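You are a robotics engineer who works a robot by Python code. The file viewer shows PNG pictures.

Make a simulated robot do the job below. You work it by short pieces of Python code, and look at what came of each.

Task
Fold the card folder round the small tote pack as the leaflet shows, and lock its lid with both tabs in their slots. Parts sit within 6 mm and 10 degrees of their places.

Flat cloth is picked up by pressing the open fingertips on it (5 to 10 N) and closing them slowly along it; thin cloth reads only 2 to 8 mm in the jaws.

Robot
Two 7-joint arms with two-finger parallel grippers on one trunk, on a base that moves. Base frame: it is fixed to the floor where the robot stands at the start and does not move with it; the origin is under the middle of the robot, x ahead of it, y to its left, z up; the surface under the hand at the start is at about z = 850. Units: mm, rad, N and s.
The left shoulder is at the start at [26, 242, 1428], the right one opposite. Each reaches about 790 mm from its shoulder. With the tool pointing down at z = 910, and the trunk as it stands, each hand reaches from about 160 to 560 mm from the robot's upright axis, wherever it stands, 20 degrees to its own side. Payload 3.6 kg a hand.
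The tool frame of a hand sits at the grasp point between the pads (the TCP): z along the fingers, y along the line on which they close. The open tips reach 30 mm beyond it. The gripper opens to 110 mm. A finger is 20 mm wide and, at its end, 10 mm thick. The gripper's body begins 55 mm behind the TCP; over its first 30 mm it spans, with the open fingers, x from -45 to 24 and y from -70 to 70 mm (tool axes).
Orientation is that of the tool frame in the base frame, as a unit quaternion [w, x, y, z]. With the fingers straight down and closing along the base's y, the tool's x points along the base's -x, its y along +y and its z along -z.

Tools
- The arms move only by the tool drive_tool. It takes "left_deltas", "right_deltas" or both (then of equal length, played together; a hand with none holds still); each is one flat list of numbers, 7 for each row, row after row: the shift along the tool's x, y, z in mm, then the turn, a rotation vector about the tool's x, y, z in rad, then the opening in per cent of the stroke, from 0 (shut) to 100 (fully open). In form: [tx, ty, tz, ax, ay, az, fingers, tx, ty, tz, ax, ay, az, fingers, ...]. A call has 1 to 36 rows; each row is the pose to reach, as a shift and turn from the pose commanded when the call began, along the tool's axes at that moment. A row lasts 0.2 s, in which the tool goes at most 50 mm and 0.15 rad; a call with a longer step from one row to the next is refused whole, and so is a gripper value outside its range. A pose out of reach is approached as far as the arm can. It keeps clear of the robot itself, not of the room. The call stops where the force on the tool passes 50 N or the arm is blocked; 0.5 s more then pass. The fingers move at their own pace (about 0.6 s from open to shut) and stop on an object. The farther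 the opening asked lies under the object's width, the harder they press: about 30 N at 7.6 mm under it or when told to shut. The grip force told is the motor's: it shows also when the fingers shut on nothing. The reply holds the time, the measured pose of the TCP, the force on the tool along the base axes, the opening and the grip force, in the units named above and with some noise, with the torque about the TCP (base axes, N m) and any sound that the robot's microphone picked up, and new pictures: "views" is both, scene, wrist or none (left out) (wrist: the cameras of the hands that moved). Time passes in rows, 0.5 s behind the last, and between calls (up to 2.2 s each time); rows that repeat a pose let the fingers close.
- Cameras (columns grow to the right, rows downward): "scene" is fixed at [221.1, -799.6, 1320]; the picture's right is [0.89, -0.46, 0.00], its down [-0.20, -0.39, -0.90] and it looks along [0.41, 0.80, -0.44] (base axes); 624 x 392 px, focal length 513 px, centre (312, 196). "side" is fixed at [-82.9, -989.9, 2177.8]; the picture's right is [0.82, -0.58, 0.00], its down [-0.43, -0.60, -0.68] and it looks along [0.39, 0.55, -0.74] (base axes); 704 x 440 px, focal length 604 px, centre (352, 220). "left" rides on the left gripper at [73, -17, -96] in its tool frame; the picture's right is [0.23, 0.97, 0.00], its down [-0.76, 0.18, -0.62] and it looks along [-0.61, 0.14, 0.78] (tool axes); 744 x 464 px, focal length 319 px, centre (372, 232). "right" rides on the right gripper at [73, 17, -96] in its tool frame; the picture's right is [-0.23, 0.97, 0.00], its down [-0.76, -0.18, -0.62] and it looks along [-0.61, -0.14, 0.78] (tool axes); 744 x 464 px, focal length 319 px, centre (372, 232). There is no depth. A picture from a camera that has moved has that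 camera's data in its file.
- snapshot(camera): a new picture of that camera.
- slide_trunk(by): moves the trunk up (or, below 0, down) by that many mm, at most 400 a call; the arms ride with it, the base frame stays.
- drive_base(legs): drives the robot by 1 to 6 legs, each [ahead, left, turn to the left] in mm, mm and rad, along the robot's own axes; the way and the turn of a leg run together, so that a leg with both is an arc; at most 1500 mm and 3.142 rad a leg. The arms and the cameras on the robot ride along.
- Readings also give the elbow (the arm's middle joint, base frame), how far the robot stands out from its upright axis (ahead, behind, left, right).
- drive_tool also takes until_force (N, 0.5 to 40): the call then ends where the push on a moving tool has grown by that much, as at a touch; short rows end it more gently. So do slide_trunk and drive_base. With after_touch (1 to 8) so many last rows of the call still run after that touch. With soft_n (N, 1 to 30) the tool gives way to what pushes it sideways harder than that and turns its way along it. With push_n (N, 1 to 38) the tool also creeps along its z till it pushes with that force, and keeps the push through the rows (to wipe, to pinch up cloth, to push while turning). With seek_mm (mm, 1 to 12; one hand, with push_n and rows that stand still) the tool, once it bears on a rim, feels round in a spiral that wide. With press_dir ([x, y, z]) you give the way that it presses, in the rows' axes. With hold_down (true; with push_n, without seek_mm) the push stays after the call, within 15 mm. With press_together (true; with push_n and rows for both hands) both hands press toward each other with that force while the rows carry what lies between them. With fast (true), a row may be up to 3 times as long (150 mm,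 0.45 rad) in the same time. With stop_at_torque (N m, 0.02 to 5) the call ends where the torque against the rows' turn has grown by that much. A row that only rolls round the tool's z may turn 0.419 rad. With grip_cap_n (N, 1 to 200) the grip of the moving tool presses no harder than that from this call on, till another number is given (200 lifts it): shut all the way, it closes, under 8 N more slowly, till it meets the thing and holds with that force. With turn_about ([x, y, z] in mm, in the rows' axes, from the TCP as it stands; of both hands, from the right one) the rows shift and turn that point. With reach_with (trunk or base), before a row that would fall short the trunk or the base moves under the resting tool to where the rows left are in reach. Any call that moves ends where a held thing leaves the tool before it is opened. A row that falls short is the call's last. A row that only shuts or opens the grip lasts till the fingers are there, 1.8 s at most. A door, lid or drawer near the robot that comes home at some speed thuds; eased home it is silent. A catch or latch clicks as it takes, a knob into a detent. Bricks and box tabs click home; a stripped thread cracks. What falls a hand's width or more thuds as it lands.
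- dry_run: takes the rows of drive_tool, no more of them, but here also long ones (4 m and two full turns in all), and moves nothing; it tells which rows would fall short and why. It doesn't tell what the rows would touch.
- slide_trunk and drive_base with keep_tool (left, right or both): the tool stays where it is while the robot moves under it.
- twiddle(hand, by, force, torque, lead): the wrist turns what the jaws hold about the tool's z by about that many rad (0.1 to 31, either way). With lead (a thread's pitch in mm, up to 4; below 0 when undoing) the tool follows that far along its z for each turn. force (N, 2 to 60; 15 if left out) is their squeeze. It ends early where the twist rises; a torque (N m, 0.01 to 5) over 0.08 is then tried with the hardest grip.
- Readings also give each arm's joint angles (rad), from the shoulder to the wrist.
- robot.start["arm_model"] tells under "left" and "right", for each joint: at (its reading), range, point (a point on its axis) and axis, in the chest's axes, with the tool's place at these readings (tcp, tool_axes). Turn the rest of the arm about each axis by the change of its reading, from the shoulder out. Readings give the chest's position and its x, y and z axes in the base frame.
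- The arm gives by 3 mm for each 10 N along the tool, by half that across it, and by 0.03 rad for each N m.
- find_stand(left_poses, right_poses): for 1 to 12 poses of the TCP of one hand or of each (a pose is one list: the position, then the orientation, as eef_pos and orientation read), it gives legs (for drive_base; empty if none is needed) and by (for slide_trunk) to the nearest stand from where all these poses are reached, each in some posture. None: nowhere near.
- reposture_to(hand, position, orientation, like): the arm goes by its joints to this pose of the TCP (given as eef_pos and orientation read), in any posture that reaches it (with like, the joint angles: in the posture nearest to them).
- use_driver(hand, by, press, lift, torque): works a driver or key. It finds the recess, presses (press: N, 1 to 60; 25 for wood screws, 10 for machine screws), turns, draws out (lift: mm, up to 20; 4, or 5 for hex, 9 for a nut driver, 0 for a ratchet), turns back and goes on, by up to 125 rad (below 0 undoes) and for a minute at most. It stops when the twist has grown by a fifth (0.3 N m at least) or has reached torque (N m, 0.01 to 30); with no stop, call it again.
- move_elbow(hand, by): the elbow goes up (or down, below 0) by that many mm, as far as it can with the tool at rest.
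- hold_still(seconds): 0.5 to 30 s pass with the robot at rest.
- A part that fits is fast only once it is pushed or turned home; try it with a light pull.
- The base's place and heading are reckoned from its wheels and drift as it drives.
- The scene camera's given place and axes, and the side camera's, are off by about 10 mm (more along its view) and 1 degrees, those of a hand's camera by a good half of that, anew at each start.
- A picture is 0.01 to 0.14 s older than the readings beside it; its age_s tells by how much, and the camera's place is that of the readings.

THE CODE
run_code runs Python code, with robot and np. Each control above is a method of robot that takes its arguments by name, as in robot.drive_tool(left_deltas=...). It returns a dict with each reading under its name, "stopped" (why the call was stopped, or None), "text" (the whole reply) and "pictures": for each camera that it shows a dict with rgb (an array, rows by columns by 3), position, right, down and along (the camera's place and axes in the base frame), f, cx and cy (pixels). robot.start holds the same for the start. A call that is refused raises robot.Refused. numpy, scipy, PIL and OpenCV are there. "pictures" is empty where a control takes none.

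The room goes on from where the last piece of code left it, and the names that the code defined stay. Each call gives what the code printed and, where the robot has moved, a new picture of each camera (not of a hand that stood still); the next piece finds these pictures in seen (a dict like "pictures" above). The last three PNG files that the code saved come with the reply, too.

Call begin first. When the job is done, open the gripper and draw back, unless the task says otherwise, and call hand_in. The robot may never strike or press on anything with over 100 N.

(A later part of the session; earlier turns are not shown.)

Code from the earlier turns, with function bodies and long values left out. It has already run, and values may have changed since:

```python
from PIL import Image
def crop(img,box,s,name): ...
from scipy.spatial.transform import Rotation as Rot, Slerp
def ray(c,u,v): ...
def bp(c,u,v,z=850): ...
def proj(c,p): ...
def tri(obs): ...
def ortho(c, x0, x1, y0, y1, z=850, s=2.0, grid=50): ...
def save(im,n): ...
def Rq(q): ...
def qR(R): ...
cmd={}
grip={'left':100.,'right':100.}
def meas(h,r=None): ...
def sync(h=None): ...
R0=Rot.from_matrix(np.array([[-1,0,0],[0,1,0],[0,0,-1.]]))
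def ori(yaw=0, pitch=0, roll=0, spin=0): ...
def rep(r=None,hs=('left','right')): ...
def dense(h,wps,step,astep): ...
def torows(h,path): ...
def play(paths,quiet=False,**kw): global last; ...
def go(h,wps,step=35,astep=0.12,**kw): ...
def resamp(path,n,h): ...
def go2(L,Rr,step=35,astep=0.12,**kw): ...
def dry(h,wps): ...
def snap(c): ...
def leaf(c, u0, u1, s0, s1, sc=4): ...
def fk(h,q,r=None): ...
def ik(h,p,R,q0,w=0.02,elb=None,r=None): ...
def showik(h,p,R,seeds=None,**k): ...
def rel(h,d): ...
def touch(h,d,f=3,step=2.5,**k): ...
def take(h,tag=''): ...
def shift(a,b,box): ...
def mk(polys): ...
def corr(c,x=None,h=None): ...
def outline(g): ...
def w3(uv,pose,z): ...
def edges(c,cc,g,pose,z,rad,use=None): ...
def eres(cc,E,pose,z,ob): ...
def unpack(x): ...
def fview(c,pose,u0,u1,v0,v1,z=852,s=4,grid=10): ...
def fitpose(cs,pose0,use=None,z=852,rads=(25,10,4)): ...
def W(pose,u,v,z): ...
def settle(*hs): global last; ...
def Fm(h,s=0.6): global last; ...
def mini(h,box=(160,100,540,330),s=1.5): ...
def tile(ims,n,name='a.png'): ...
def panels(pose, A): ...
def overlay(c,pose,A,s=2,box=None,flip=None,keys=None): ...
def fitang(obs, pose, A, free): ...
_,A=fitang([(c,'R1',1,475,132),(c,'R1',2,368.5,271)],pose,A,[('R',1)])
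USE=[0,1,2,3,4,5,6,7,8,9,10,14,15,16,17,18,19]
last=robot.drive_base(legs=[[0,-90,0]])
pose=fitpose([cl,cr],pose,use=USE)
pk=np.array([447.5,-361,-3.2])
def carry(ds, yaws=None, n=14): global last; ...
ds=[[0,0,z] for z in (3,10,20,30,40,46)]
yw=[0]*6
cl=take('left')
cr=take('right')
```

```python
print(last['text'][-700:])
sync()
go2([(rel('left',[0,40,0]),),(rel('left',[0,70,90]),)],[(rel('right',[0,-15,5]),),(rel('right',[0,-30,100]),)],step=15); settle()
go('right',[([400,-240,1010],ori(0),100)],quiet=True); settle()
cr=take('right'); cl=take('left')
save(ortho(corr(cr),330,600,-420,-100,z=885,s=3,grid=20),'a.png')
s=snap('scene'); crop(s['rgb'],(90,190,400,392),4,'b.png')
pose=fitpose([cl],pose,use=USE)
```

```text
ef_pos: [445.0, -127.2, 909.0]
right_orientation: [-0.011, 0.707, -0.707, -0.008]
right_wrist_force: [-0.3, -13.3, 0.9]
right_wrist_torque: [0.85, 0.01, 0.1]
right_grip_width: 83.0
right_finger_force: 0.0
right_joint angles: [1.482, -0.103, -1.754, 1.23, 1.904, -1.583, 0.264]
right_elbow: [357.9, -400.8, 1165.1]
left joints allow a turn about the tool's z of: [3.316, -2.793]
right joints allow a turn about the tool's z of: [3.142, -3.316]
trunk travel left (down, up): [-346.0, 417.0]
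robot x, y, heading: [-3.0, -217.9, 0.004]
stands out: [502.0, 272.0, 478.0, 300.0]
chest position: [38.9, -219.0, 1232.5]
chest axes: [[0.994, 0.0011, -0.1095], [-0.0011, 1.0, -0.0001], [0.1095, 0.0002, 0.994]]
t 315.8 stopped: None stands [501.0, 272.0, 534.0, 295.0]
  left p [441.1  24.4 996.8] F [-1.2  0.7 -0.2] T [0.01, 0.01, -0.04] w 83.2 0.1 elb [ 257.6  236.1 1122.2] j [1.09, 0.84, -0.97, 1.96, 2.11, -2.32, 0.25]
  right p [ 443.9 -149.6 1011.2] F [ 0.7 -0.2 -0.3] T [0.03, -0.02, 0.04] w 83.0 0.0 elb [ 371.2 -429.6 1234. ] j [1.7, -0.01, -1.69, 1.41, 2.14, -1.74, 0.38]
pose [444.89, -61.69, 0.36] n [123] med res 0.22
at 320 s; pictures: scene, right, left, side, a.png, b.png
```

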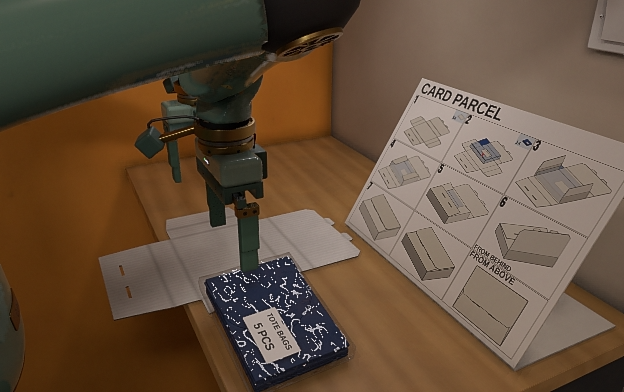

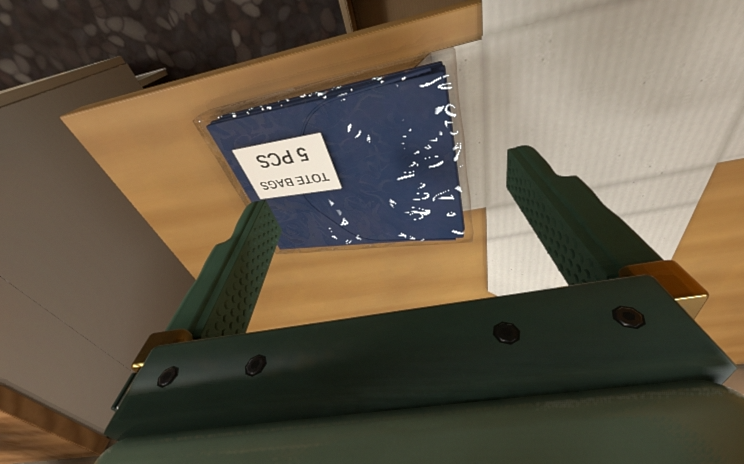

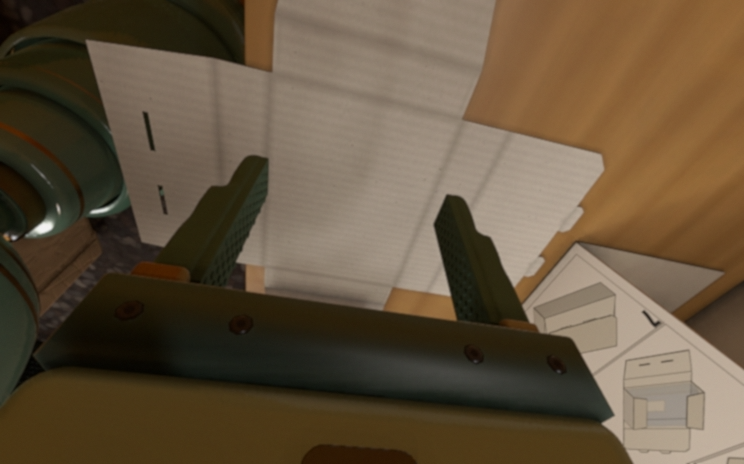

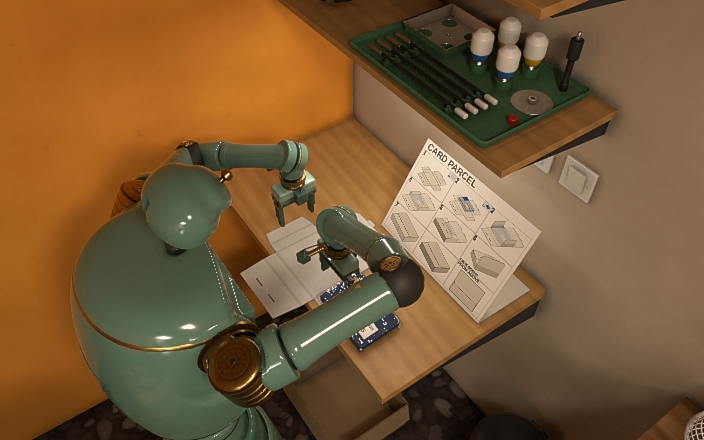

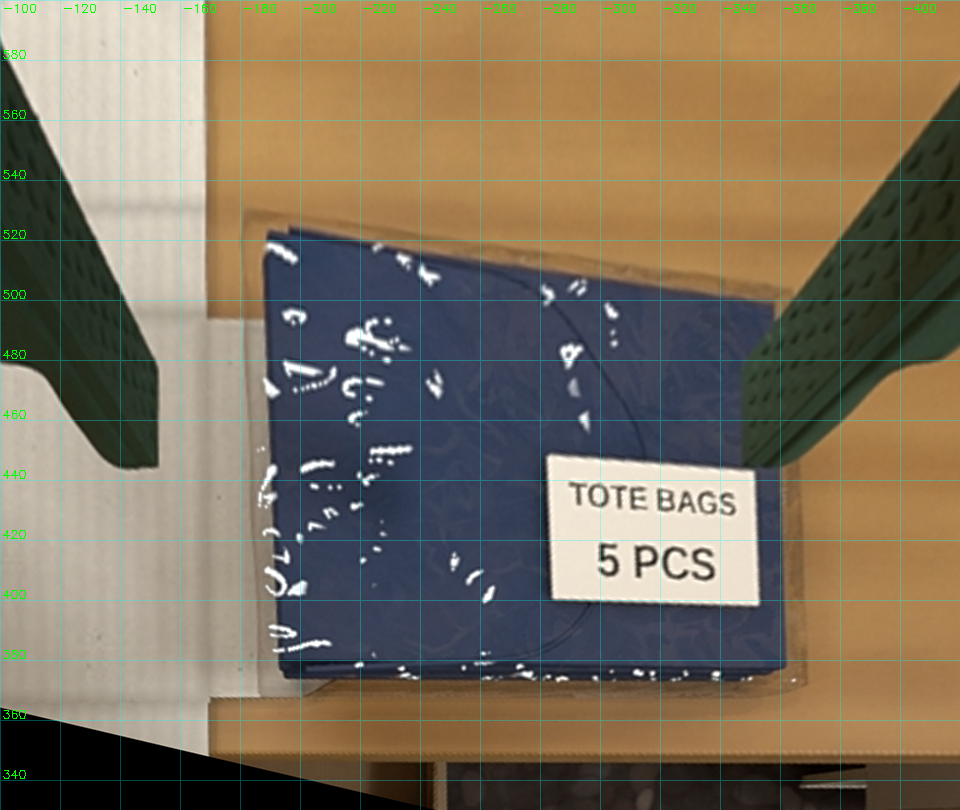

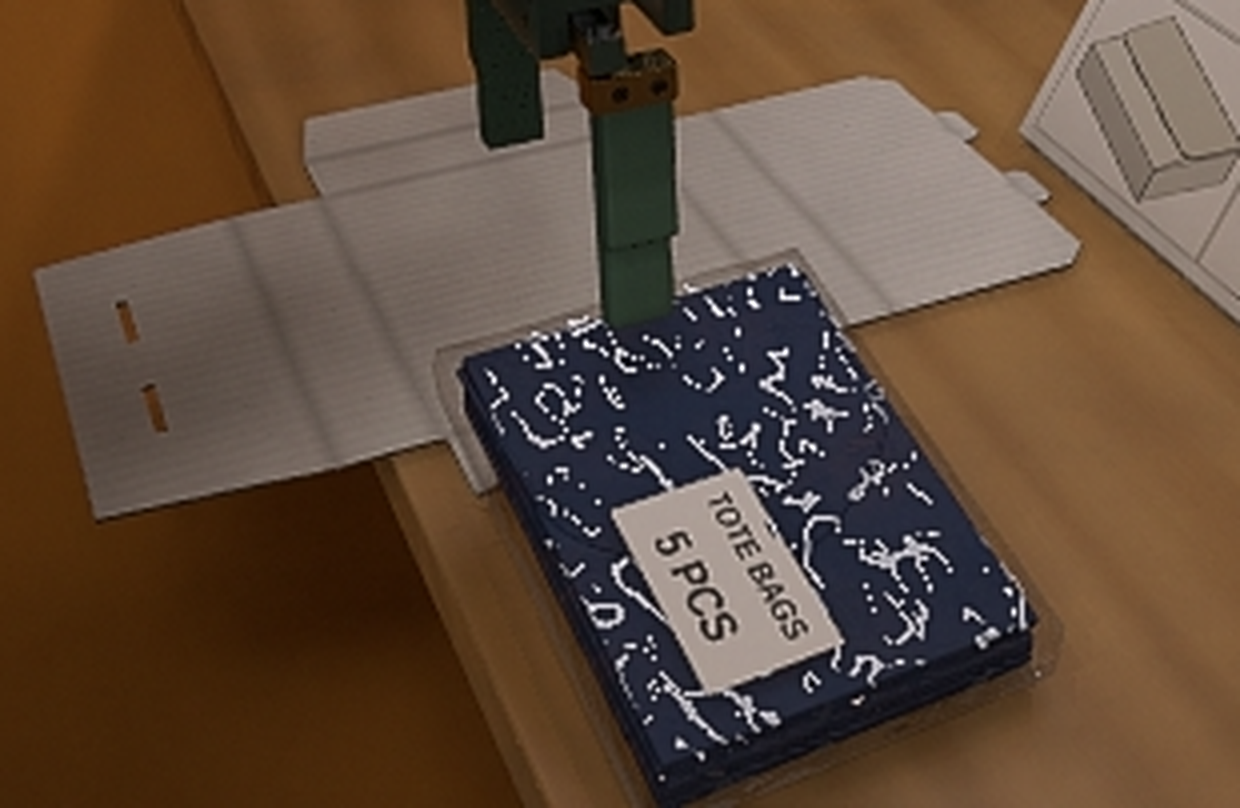

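```python
go('right',[([440,-330,1010],ori(90),75)],quiet=True); settle()
c2=take('right')
im=Image.fromarray(c2['rgb']).crop((200,0,600,300)).resize((1200,900),Image.LANCZOS); im.save('a.png')
im=Image.fromarray(cr['rgb']).crop((150,0,550,300)).resize((1200,900),Image.LANCZOS); im.save('b.png')
```

```text
at 324 s; pictures: scene, right, side, a.png, b.png
```

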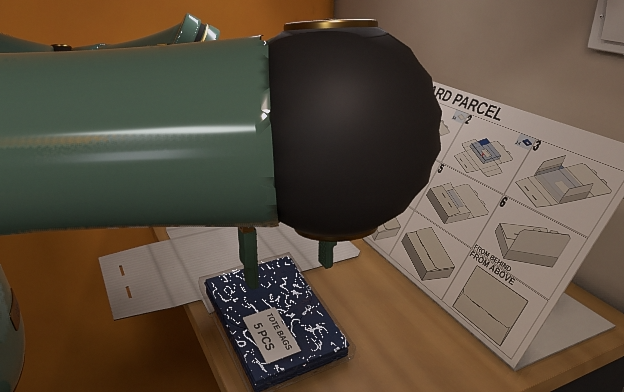

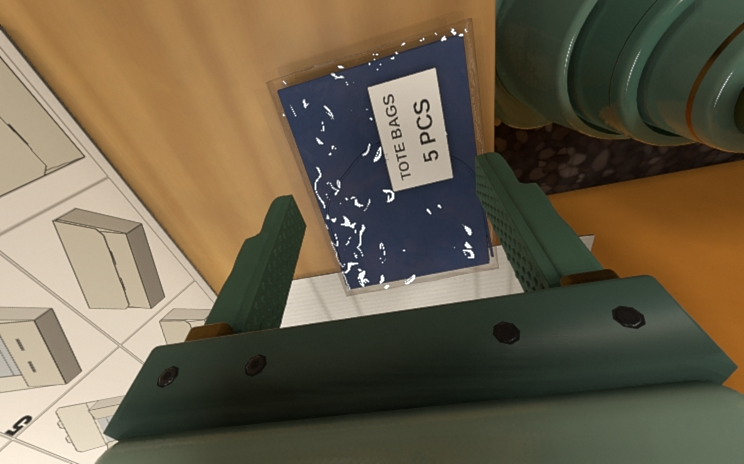

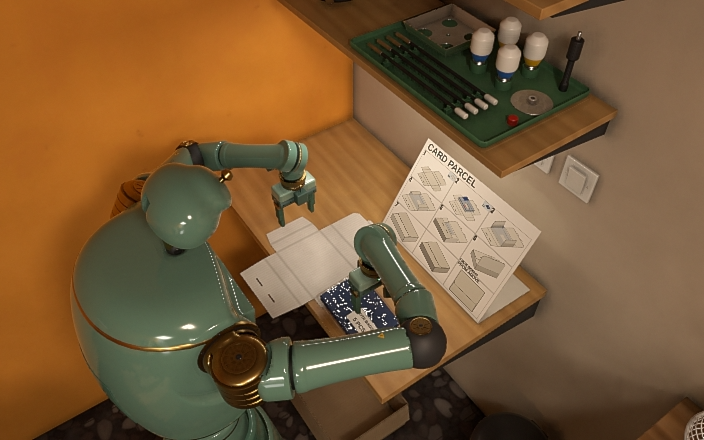

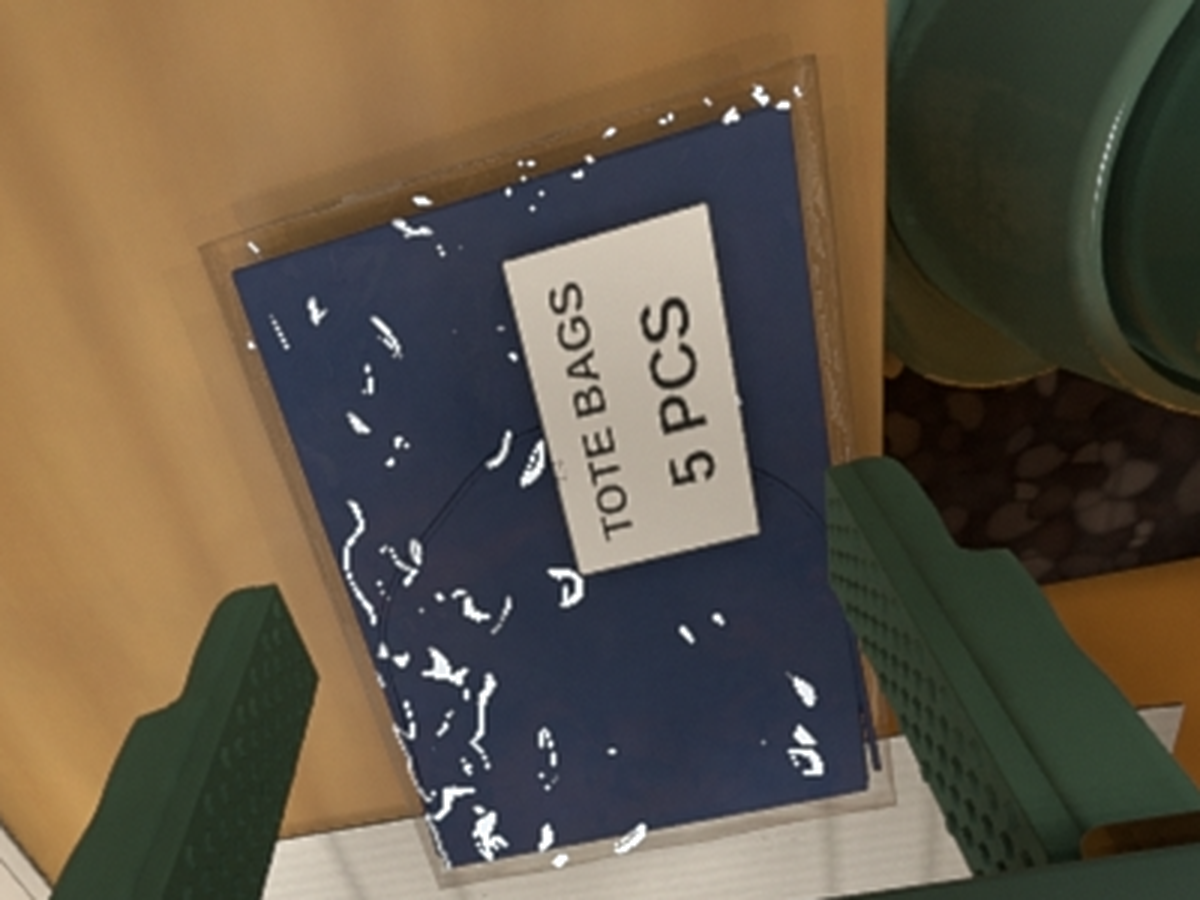

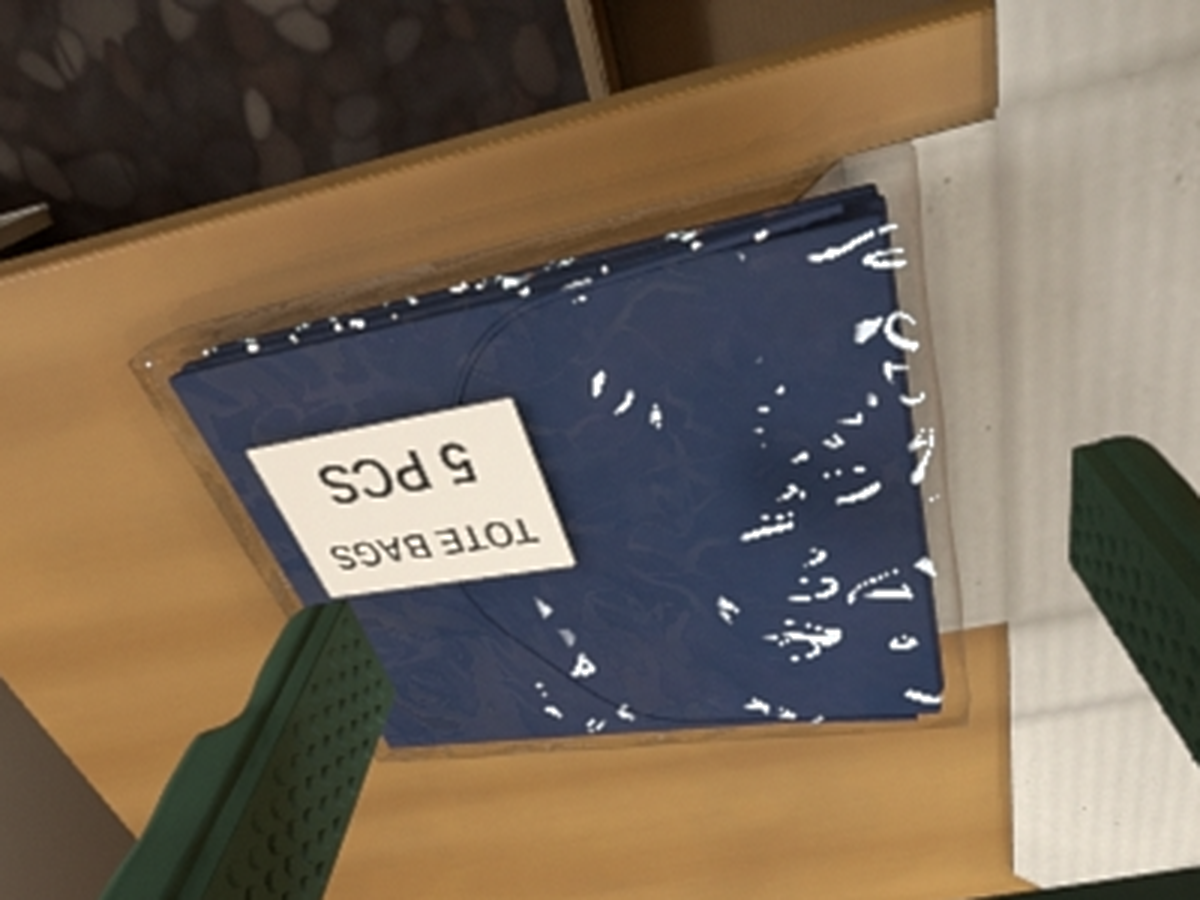

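```python
T=lambda a,b:tri([(corr(c2),200+a[0]/3,a[1]/3),(corr(cr),150+b[0]/3,b[1]/3)])
pts={}
for k,a,b in [('near right',(790,105),(169,379)),('far left',(447,869),(943,712)),('near left',(866,789),(889,222)),('lab1',(707,203),(247,449)),('lab2',(759,533),(513,398)),('lab3',(582,574),(577,566)),('lab4',(502,263),(331,597))]:
    pts[k],e=T(a,b); print(k,pts[k],e)
ctop=(pts['near right']+pts['far left'])/2
vax=pts['near left']-pts['near right']; vax/=np.linalg.norm(vax)
print(ctop,'tilt',np.degrees(np.arcsin(vax[2])),'yaw',np.degrees(np.arctan2(-vax[0],vax[1])))
```

```text
near right [ 379.6 -366.6  876.7] [array([ 0.3, -0.3]), array([0.3, 0.2])]
far left [ 499.5 -193.1  911.9] [array([ 0.2, -0.2]), array([0.2, 0.3])]
near left [ 374.7 -197.   910.7] [array([-0.5,  0.5]), array([-0.7, -0.9])]
lab1 [ 398.8 -353.6  882.7] [array([ 0.5, -0.5]), array([0.5, 0.4])]
lab2 [ 396.1 -280.4  898.2] [array([ 0.3, -0.2]), array([0.3, 0.3])]
lab3 [ 441.  -278.8  898.7] [array([0., 0.]), array([-0.,  0.])]
lab4 [ 444.  -352.   883.4] [array([ 0.6, -0.6]), array([0.5, 0.5])]
[ 439.6 -279.9  894.3] tilt 11.336001033248268 yaw 1.6537403986116634
at 324 s; pictures: none, as the robot has not moved
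```

```python
Rp=Rot.from_euler('z',1.7,degrees=True)*Rot.from_euler('x',11.3,degrees=True)
Q=lambda v,n:ctop+Rp.apply([0,v,n])
oL=ori(1.7,0,11.3,-90); oR=ori(1.7,0,11.3,90)
go2([(Q(112,80),oL,75)],[(Q(-112,80),oR,75)],quiet=True); settle()
go2([(Q(112,45),oL)],[(Q(-112,45),oR)],step=12,quiet=True); settle()
go2([(Q(112,11),oL)],[(Q(-111,11.5),oR)],step=4,until_force=6)
go2([(Q(105.5,11),oL)],[(Q(-105.5,11.5),oR)],step=1.5)
```

```text
t 330.2 stopped: None stands [499.0, 272.0, 342.0, 507.0]
  left p [ 437.2 -173.7  925.4] F [ 0.  -0.9  0.9] T [0.01, 0.01, 0.0] w 83.2 0.1 elb [ 336.8   62.3 1095.5] j [1.21, 0.22, -1.36, 1.6, 1.96, -2.38, 0.66]
  right p [ 442.3 -390.2  883.6] F [-0.2  0.3  0.8] T [-0.02, 0.0, 0.01] w 83.1 0.0 elb [ 288.3 -658.1 1153.9] j [1.37, 0.78, -1.68, 1.81, 1.75, -1.34, -0.18]
t 331.5 stopped: None stands [499.0, 272.0, 336.0, 504.0]
  left p [ 437.8 -180.2  924.7] F [0.5 1.1 0.5] T [0.05, 0.0, -0.06] w 83.2 0.1 elb [ 337.5   51.1 1095.5] j [1.21, 0.2, -1.36, 1.58, 1.95, -2.38, 0.66]
  right p [ 442.4 -385.   885.4] F [ 0.4 -1.9 -0.2] T [-0.01, 0.0, 0.05] w 83.1 0.0 elb [ 293.3 -654.8 1151.4] j [1.37, 0.77, -1.68, 1.81, 1.75, -1.35, -0.16]
at 332 s; pictures: scene, right, left, side
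```

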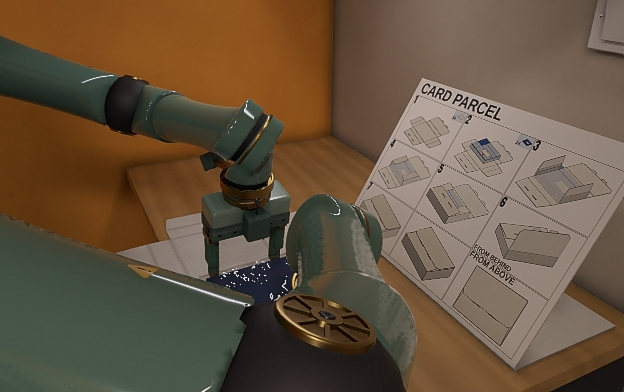

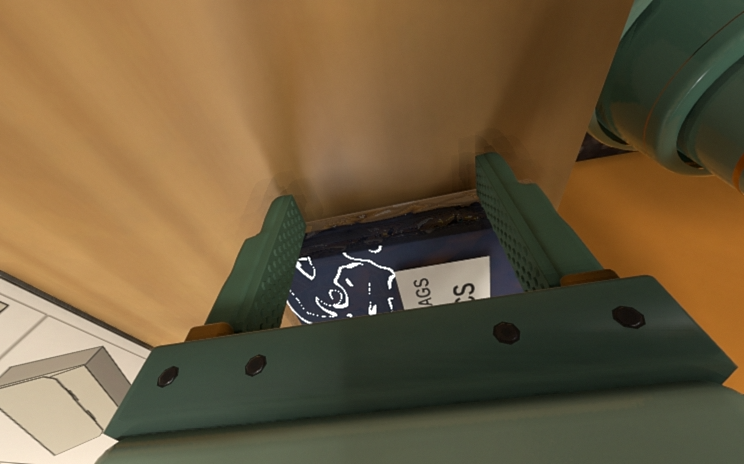

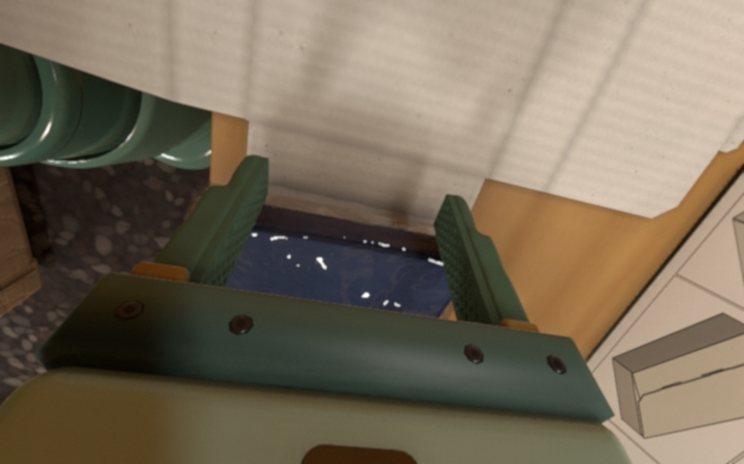

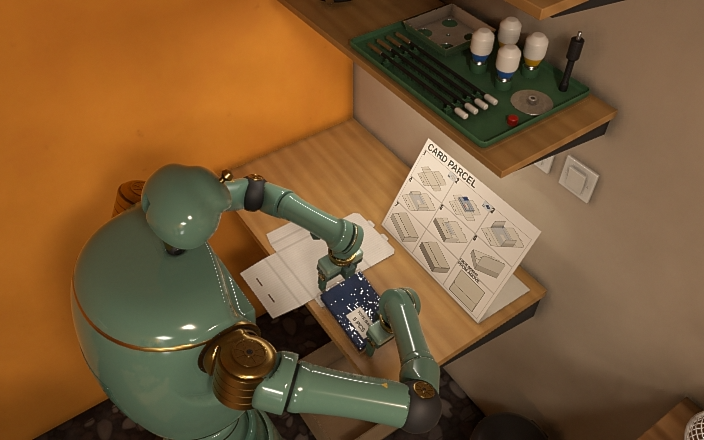

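```python
go2([(Q(100.5,11),oL)],[(Q(-100.5,11.5),oR)],step=1)
print(Fm('left'),last['right_wrist_force'])
```

```text
t 333.0 stopped: None stands [500.0, 272.0, 334.0, 503.0]
  left p [ 439.9 -181.8  924.7] F [-0.2 15.2  3.7] T [0.18, 0.2, -0.06] w 83.2 0.1 elb [ 340.8   53.1 1096.7] j [1.21, 0.18, -1.37, 1.57, 1.95, -2.38, 0.65]
  right p [ 442.7 -385.8  885.4] F [ -0.1 -15.6  -0.1] T [-0.13, -0.07, 0.05] w 83.1 0.0 elb [ 295.3 -654.4 1155.5] j [1.37, 0.76, -1.68, 1.8, 1.75, -1.36, -0.15]
[ 0.  16.   3.2] [0.3, -16.6, -0.5]
at 334 s; pictures: scene, side
```

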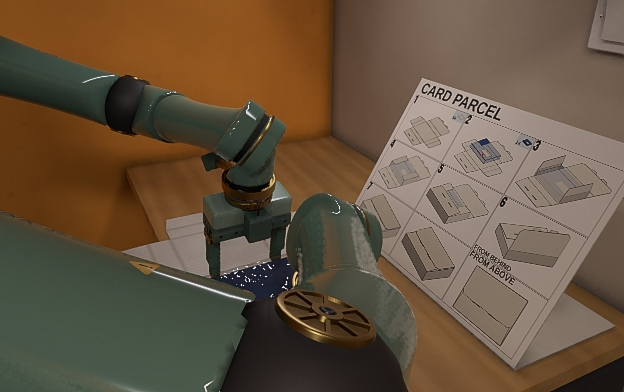

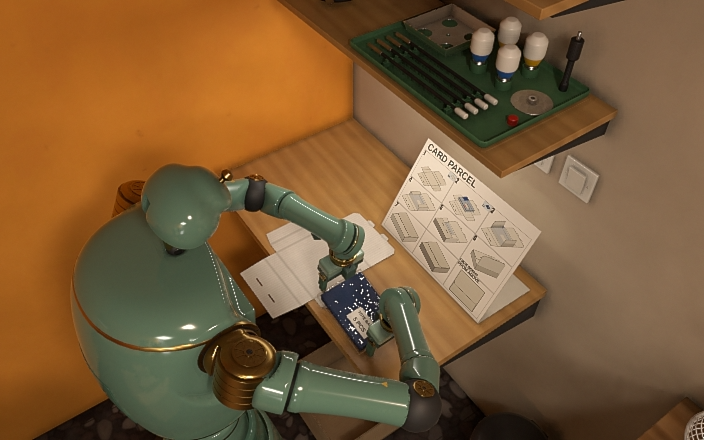

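```python
HV=97.
def hands(C,yaw,tilt):
    Rp=Rot.from_euler('z',yaw,degrees=True)*Rot.from_euler('x',tilt,degrees=True)
    return (C+Rp.apply([0,HV,11]),ori(yaw,0,tilt,-90),75),(C+Rp.apply([0,-HV,11.5]),ori(yaw,0,tilt,90),75)
st=[ctop.copy(),1.7,11.3]
def haul(C,yaw,tilt,n,**k):
    global st
    C=np.array(C,float); L=[];Rr=[]
    for t in np.linspace(0,1,n+1)[1:]:
        s_=t*t*(3-2*t); a,b=hands(st[0]+(C-st[0])*s_,st[1]+(yaw-st[1])*s_,st[2]+(tilt-st[2])*s_); L.append(a);Rr.append(b)
    r=play({'left':L,'right':Rr},**k); st=[C,yaw,tilt]
    print('gap',np.linalg.norm(meas('left')[0]-meas('right')[0]).round(1)); return r
haul(ctop,1.7,11.3,5)
haul([441,-278,927],1.0,0,24)
```

```text
t 334.6 stopped: None stands [501.0, 272.0, 332.0, 502.0]
  left p [ 440.3 -182.2  924.3] F [-0.2 25.4  4.5] T [0.17, 0.23, -0.07] w 83.2 0.0 elb [ 338.1   51.2 1095.3] j [1.21, 0.18, -1.37, 1.56, 1.95, -2.38, 0.65]
  right p [ 443.  -385.2  885.3] F [ -1.4 -24.5  -4.6] T [-0.23, -0.14, 0.13] w 83.1 0.1 elb [ 293.6 -654.9 1154.9] j [1.38, 0.76, -1.69, 1.8, 1.75, -1.36, -0.14]
gap 206.7
t 339.8 stopped: None stands [501.0, 272.0, 369.0, 480.0]
  left p [ 443.6 -174.4  936. ] F [-0.6 27.5 -0.6] T [0.24, 0.14, -0.14] w 83.2 0.0 elb [ 325.4   83.3 1077.6] j [1.13, 0.28, -1.21, 1.68, 1.86, -2.26, 0.5]
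  right p [ 445.2 -381.8  938.7] F [  1.1 -27.7  -0.9] T [-0.35, -0.1, -0.08] w 83.1 0.2 elb [ 316.9 -633.8 1195.6] j [1.57, 0.67, -1.76, 1.86, 1.89, -1.62, 0.12]
gap 207.4
at 340 s; pictures: scene, right, left, side
```

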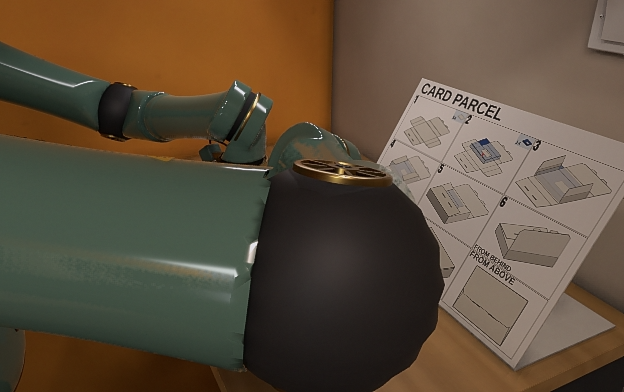

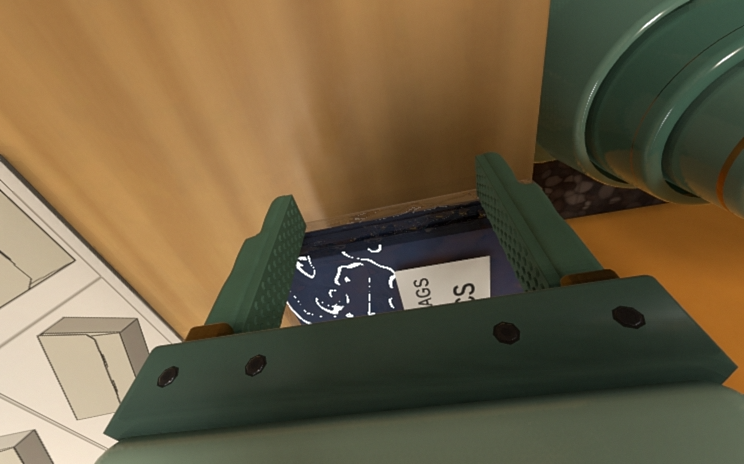

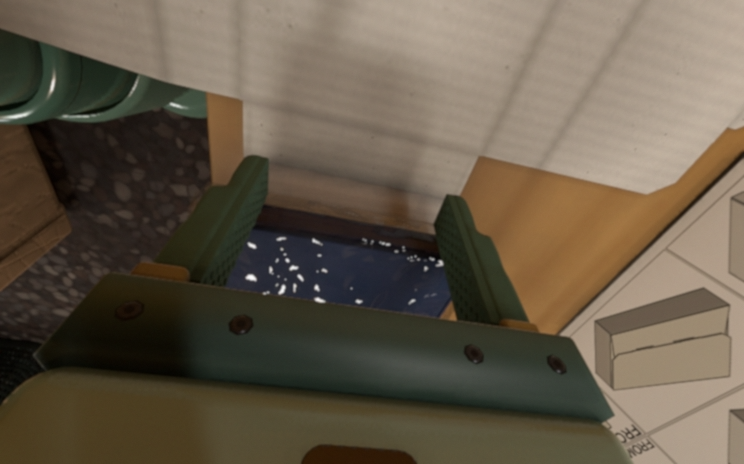

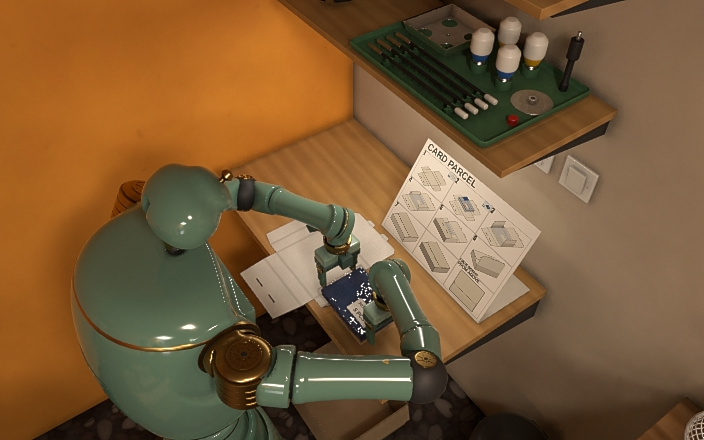

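```python
for y in (-225,-170,-115,-62):
    r=haul([442,y,930],0.4,0,20,quiet=True)
    F=(r['left_wrist_force'][1]-r['right_wrist_force'][1])/2; print(y,'squeeze',F,r['stopped'],r['left_eef_pos'],r['right_eef_pos'])
    if r['stopped'] or F<15: break
    HV+=np.clip((F-27)/3.2,-1.5,1.5)
```

```text
gap 209.0
-225 squeeze 28.35 None [445.2, -120.2, 941.4] [445.6, -329.2, 941.0]
gap 209.2
-170 squeeze 26.35 None [444.5, -65.5, 939.5] [445.1, -274.7, 941.0]
gap 209.9
-115 squeeze 25.4 None [444.5, -9.9, 940.7] [445.8, -219.8, 941.4]
gap 208.8
-62 squeeze 25.700000000000003 None [445.2, 41.8, 940.6] [446.6, -167.0, 940.4]
at 357 s; pictures: scene, right, left, side
```

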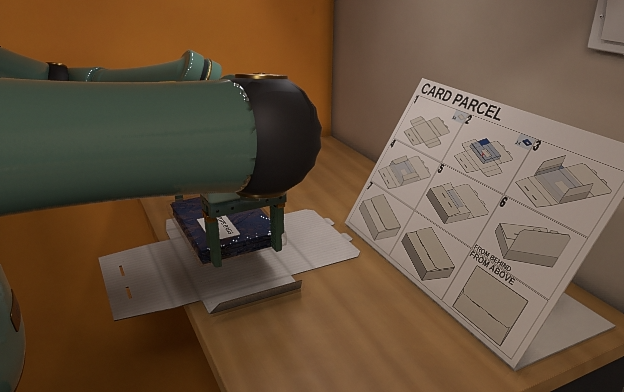

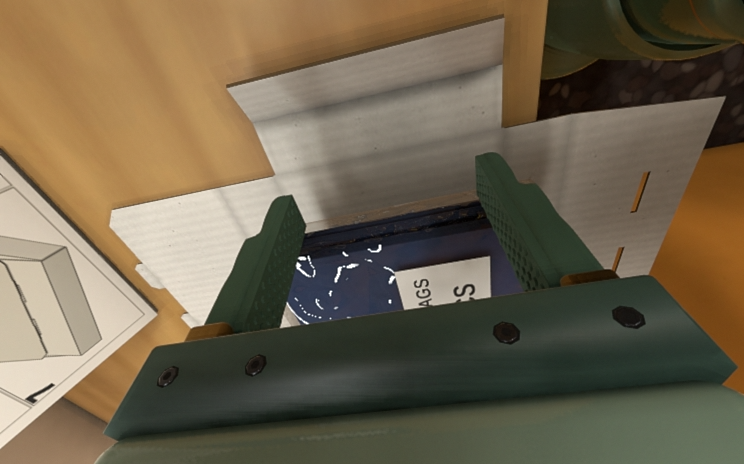

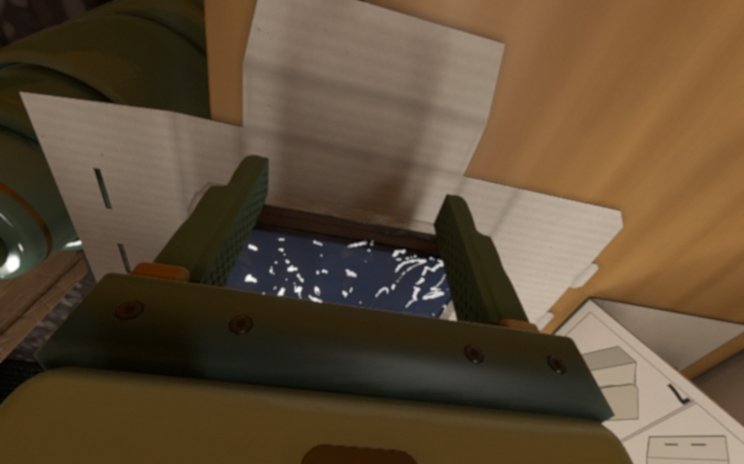

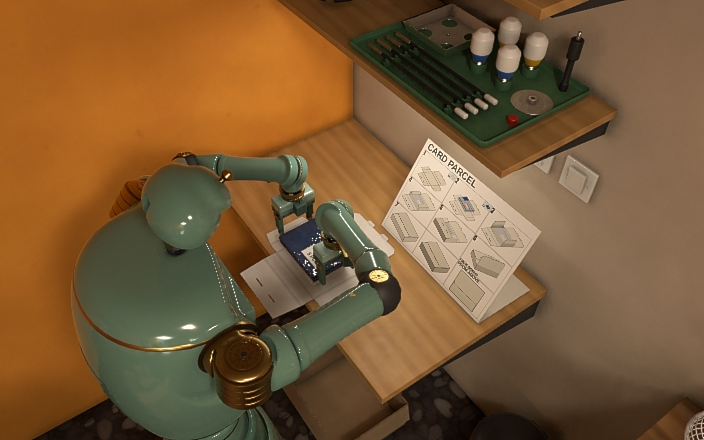

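```python
robot.hold_still(seconds=0.5); cl=take('left'); cr=take('right')
pose=fitpose([cl,cr],pose,use=USE,rads=(8,4))
mid=(cl['tcp'][0]+cr['tcp'][0])/2; pc=mid-[2,0,0]; print('pack centre',pc)
d=np.r_[pose[:2]-pc[:2],0]; print(d)
r=haul(st[0]+d+[0,0,-44],pose[2],0,20)
r=haul(st[0]+[0,0,-10],pose[2],0,14,until_force=5)
```

```text
pose [444.53, -61.51, 0.51] n [109, 86] med res 1.0
pack centre [443.9 -62.6 940.5]
[0.6 1.1 0. ]
t 361.7 stopped: None stands [503.0, 272.0, 528.0, 298.0]
  left p [445.4  45.  897.7] F [ 1.9 27.8 -0.5] T [0.26, 0.12, 0.11] w 83.2 0.2 elb [ 227.7  226.5 1070.9] j [0.84, 0.8, -0.91, 1.84, 1.74, -2.1, -0.03]
  right p [ 445.7 -164.8  896.7] F [ -2.1 -28.3  -0.7] T [-0.26, -0.08, 0.36] w 83.1 0.1 elb [ 364.6 -430.1 1160.7] j [1.48, -0.01, -1.78, 1.32, 1.89, -1.6, 0.27]
gap 209.8
resync left miss [-5.5 -8.8 -1.5] 0.025
resync right miss [-2.6  8.1 -2.1] 0.02
t 364.8 stopped: stopped in row 13 (right hand): the force on the tool changed by as much as was asked; the commanded pose now lies on the row's line, as far along as the tool got stands [503.0, 272.0, 526.0, 298.0]
  left p [447.3  44.2 888.5] F [0.  2.6 1.2] T [0.01, 0.1, -0.05] w 83.2 0.1 elb [ 224.9  228.3 1066.4] j [0.83, 0.79, -0.92, 1.82, 1.71, -2.08, -0.05]
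  right p [ 446.1 -165.3  889.6] F [ 1.3 -1.7  0.1] T [-0.03, 0.04, 0.02] w 83.1 0.1 elb [ 361.5 -428.7 1156.1] j [1.46, -0.01, -1.78, 1.31, 1.88, -1.59, 0.26]
gap 209.5
at 365 s; pictures: scene, right, left, side
```

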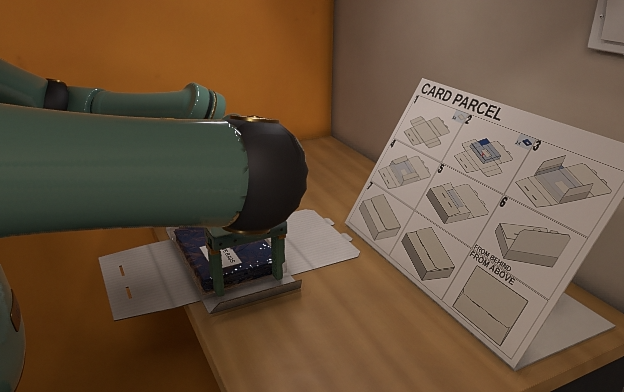

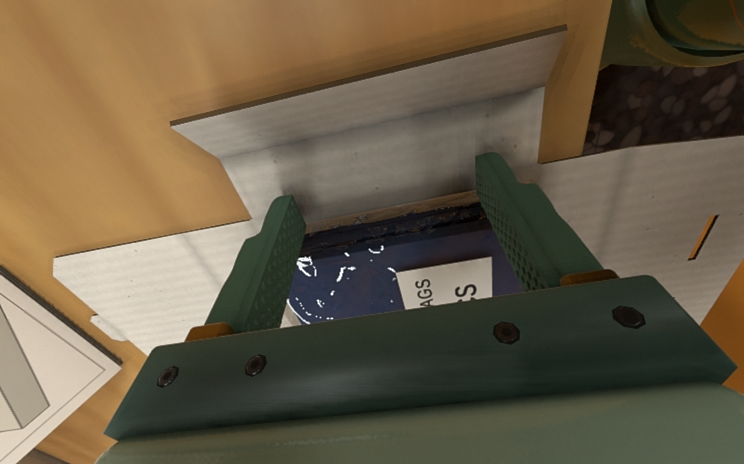

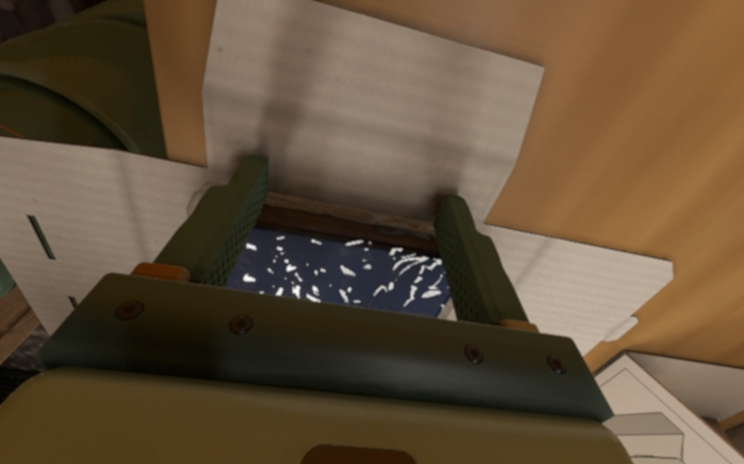

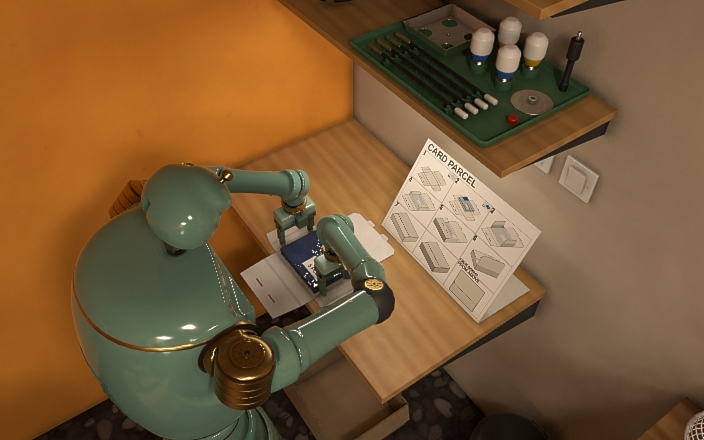

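```python
sync()
go2([(rel('left',[0,6,0]),),(rel('left',[0,6,50]),),([445,20,1000],ori(-90),100)],[(rel('right',[0,-6,0]),),(rel('right',[0,-6,50]),),([445,-220,1000],ori(90),100)],step=10,quiet=True)
last=robot.drive_base(legs=[[0,70,0]]); settle(); print(last['robot x, y, heading'])
go2([([445,40,1000],ori(-90),100)],[([445,-160,1000],ori(90),100)]); settle()
cl=take('left'); cr=take('right')
pose=fitpose([cl,cr],pose,use=USE,rads=(12,8,4))
save(np.hstack([fview(cl,pose,-90,90,-110,110,z=880,s=3),fview(cr,pose,-90,90,-110,110,z=880,s=3)]),'a.png')
A['R']=[0,50]; save(overlay(cr,pose,A,box=(100,0,744,340),keys=['R','base']),'b.png')
```

```text
[-0.8, -149.2, 0.002]
t 370.9 stopped: None stands [515.0, 272.0, 499.0, 349.0]
  left p [443.1  41.9 998.2] F [0.2 0.1 0.4] T [-0.04, 0.05, -0.03] w 109.7 0.1 elb [ 288.7  277.6 1125.9] j [1.2, 0.71, -1.1, 1.93, 2.12, -2.3, 0.36]
  right p [ 443.6 -161.8 1000.4] F [-0.3  0.6  0.4] T [-0.02, 0.0, 0.01] w 109.8 0.1 elb [ 368.8 -438.1 1232.6] j [1.7, 0.25, -1.71, 1.66, 2.09, -1.71, 0.36]
pose [445.05, -60.0, 0.53] n [136, 128] med res 0.48
at 371 s; pictures: scene, right, left, side, a.png, b.png
```

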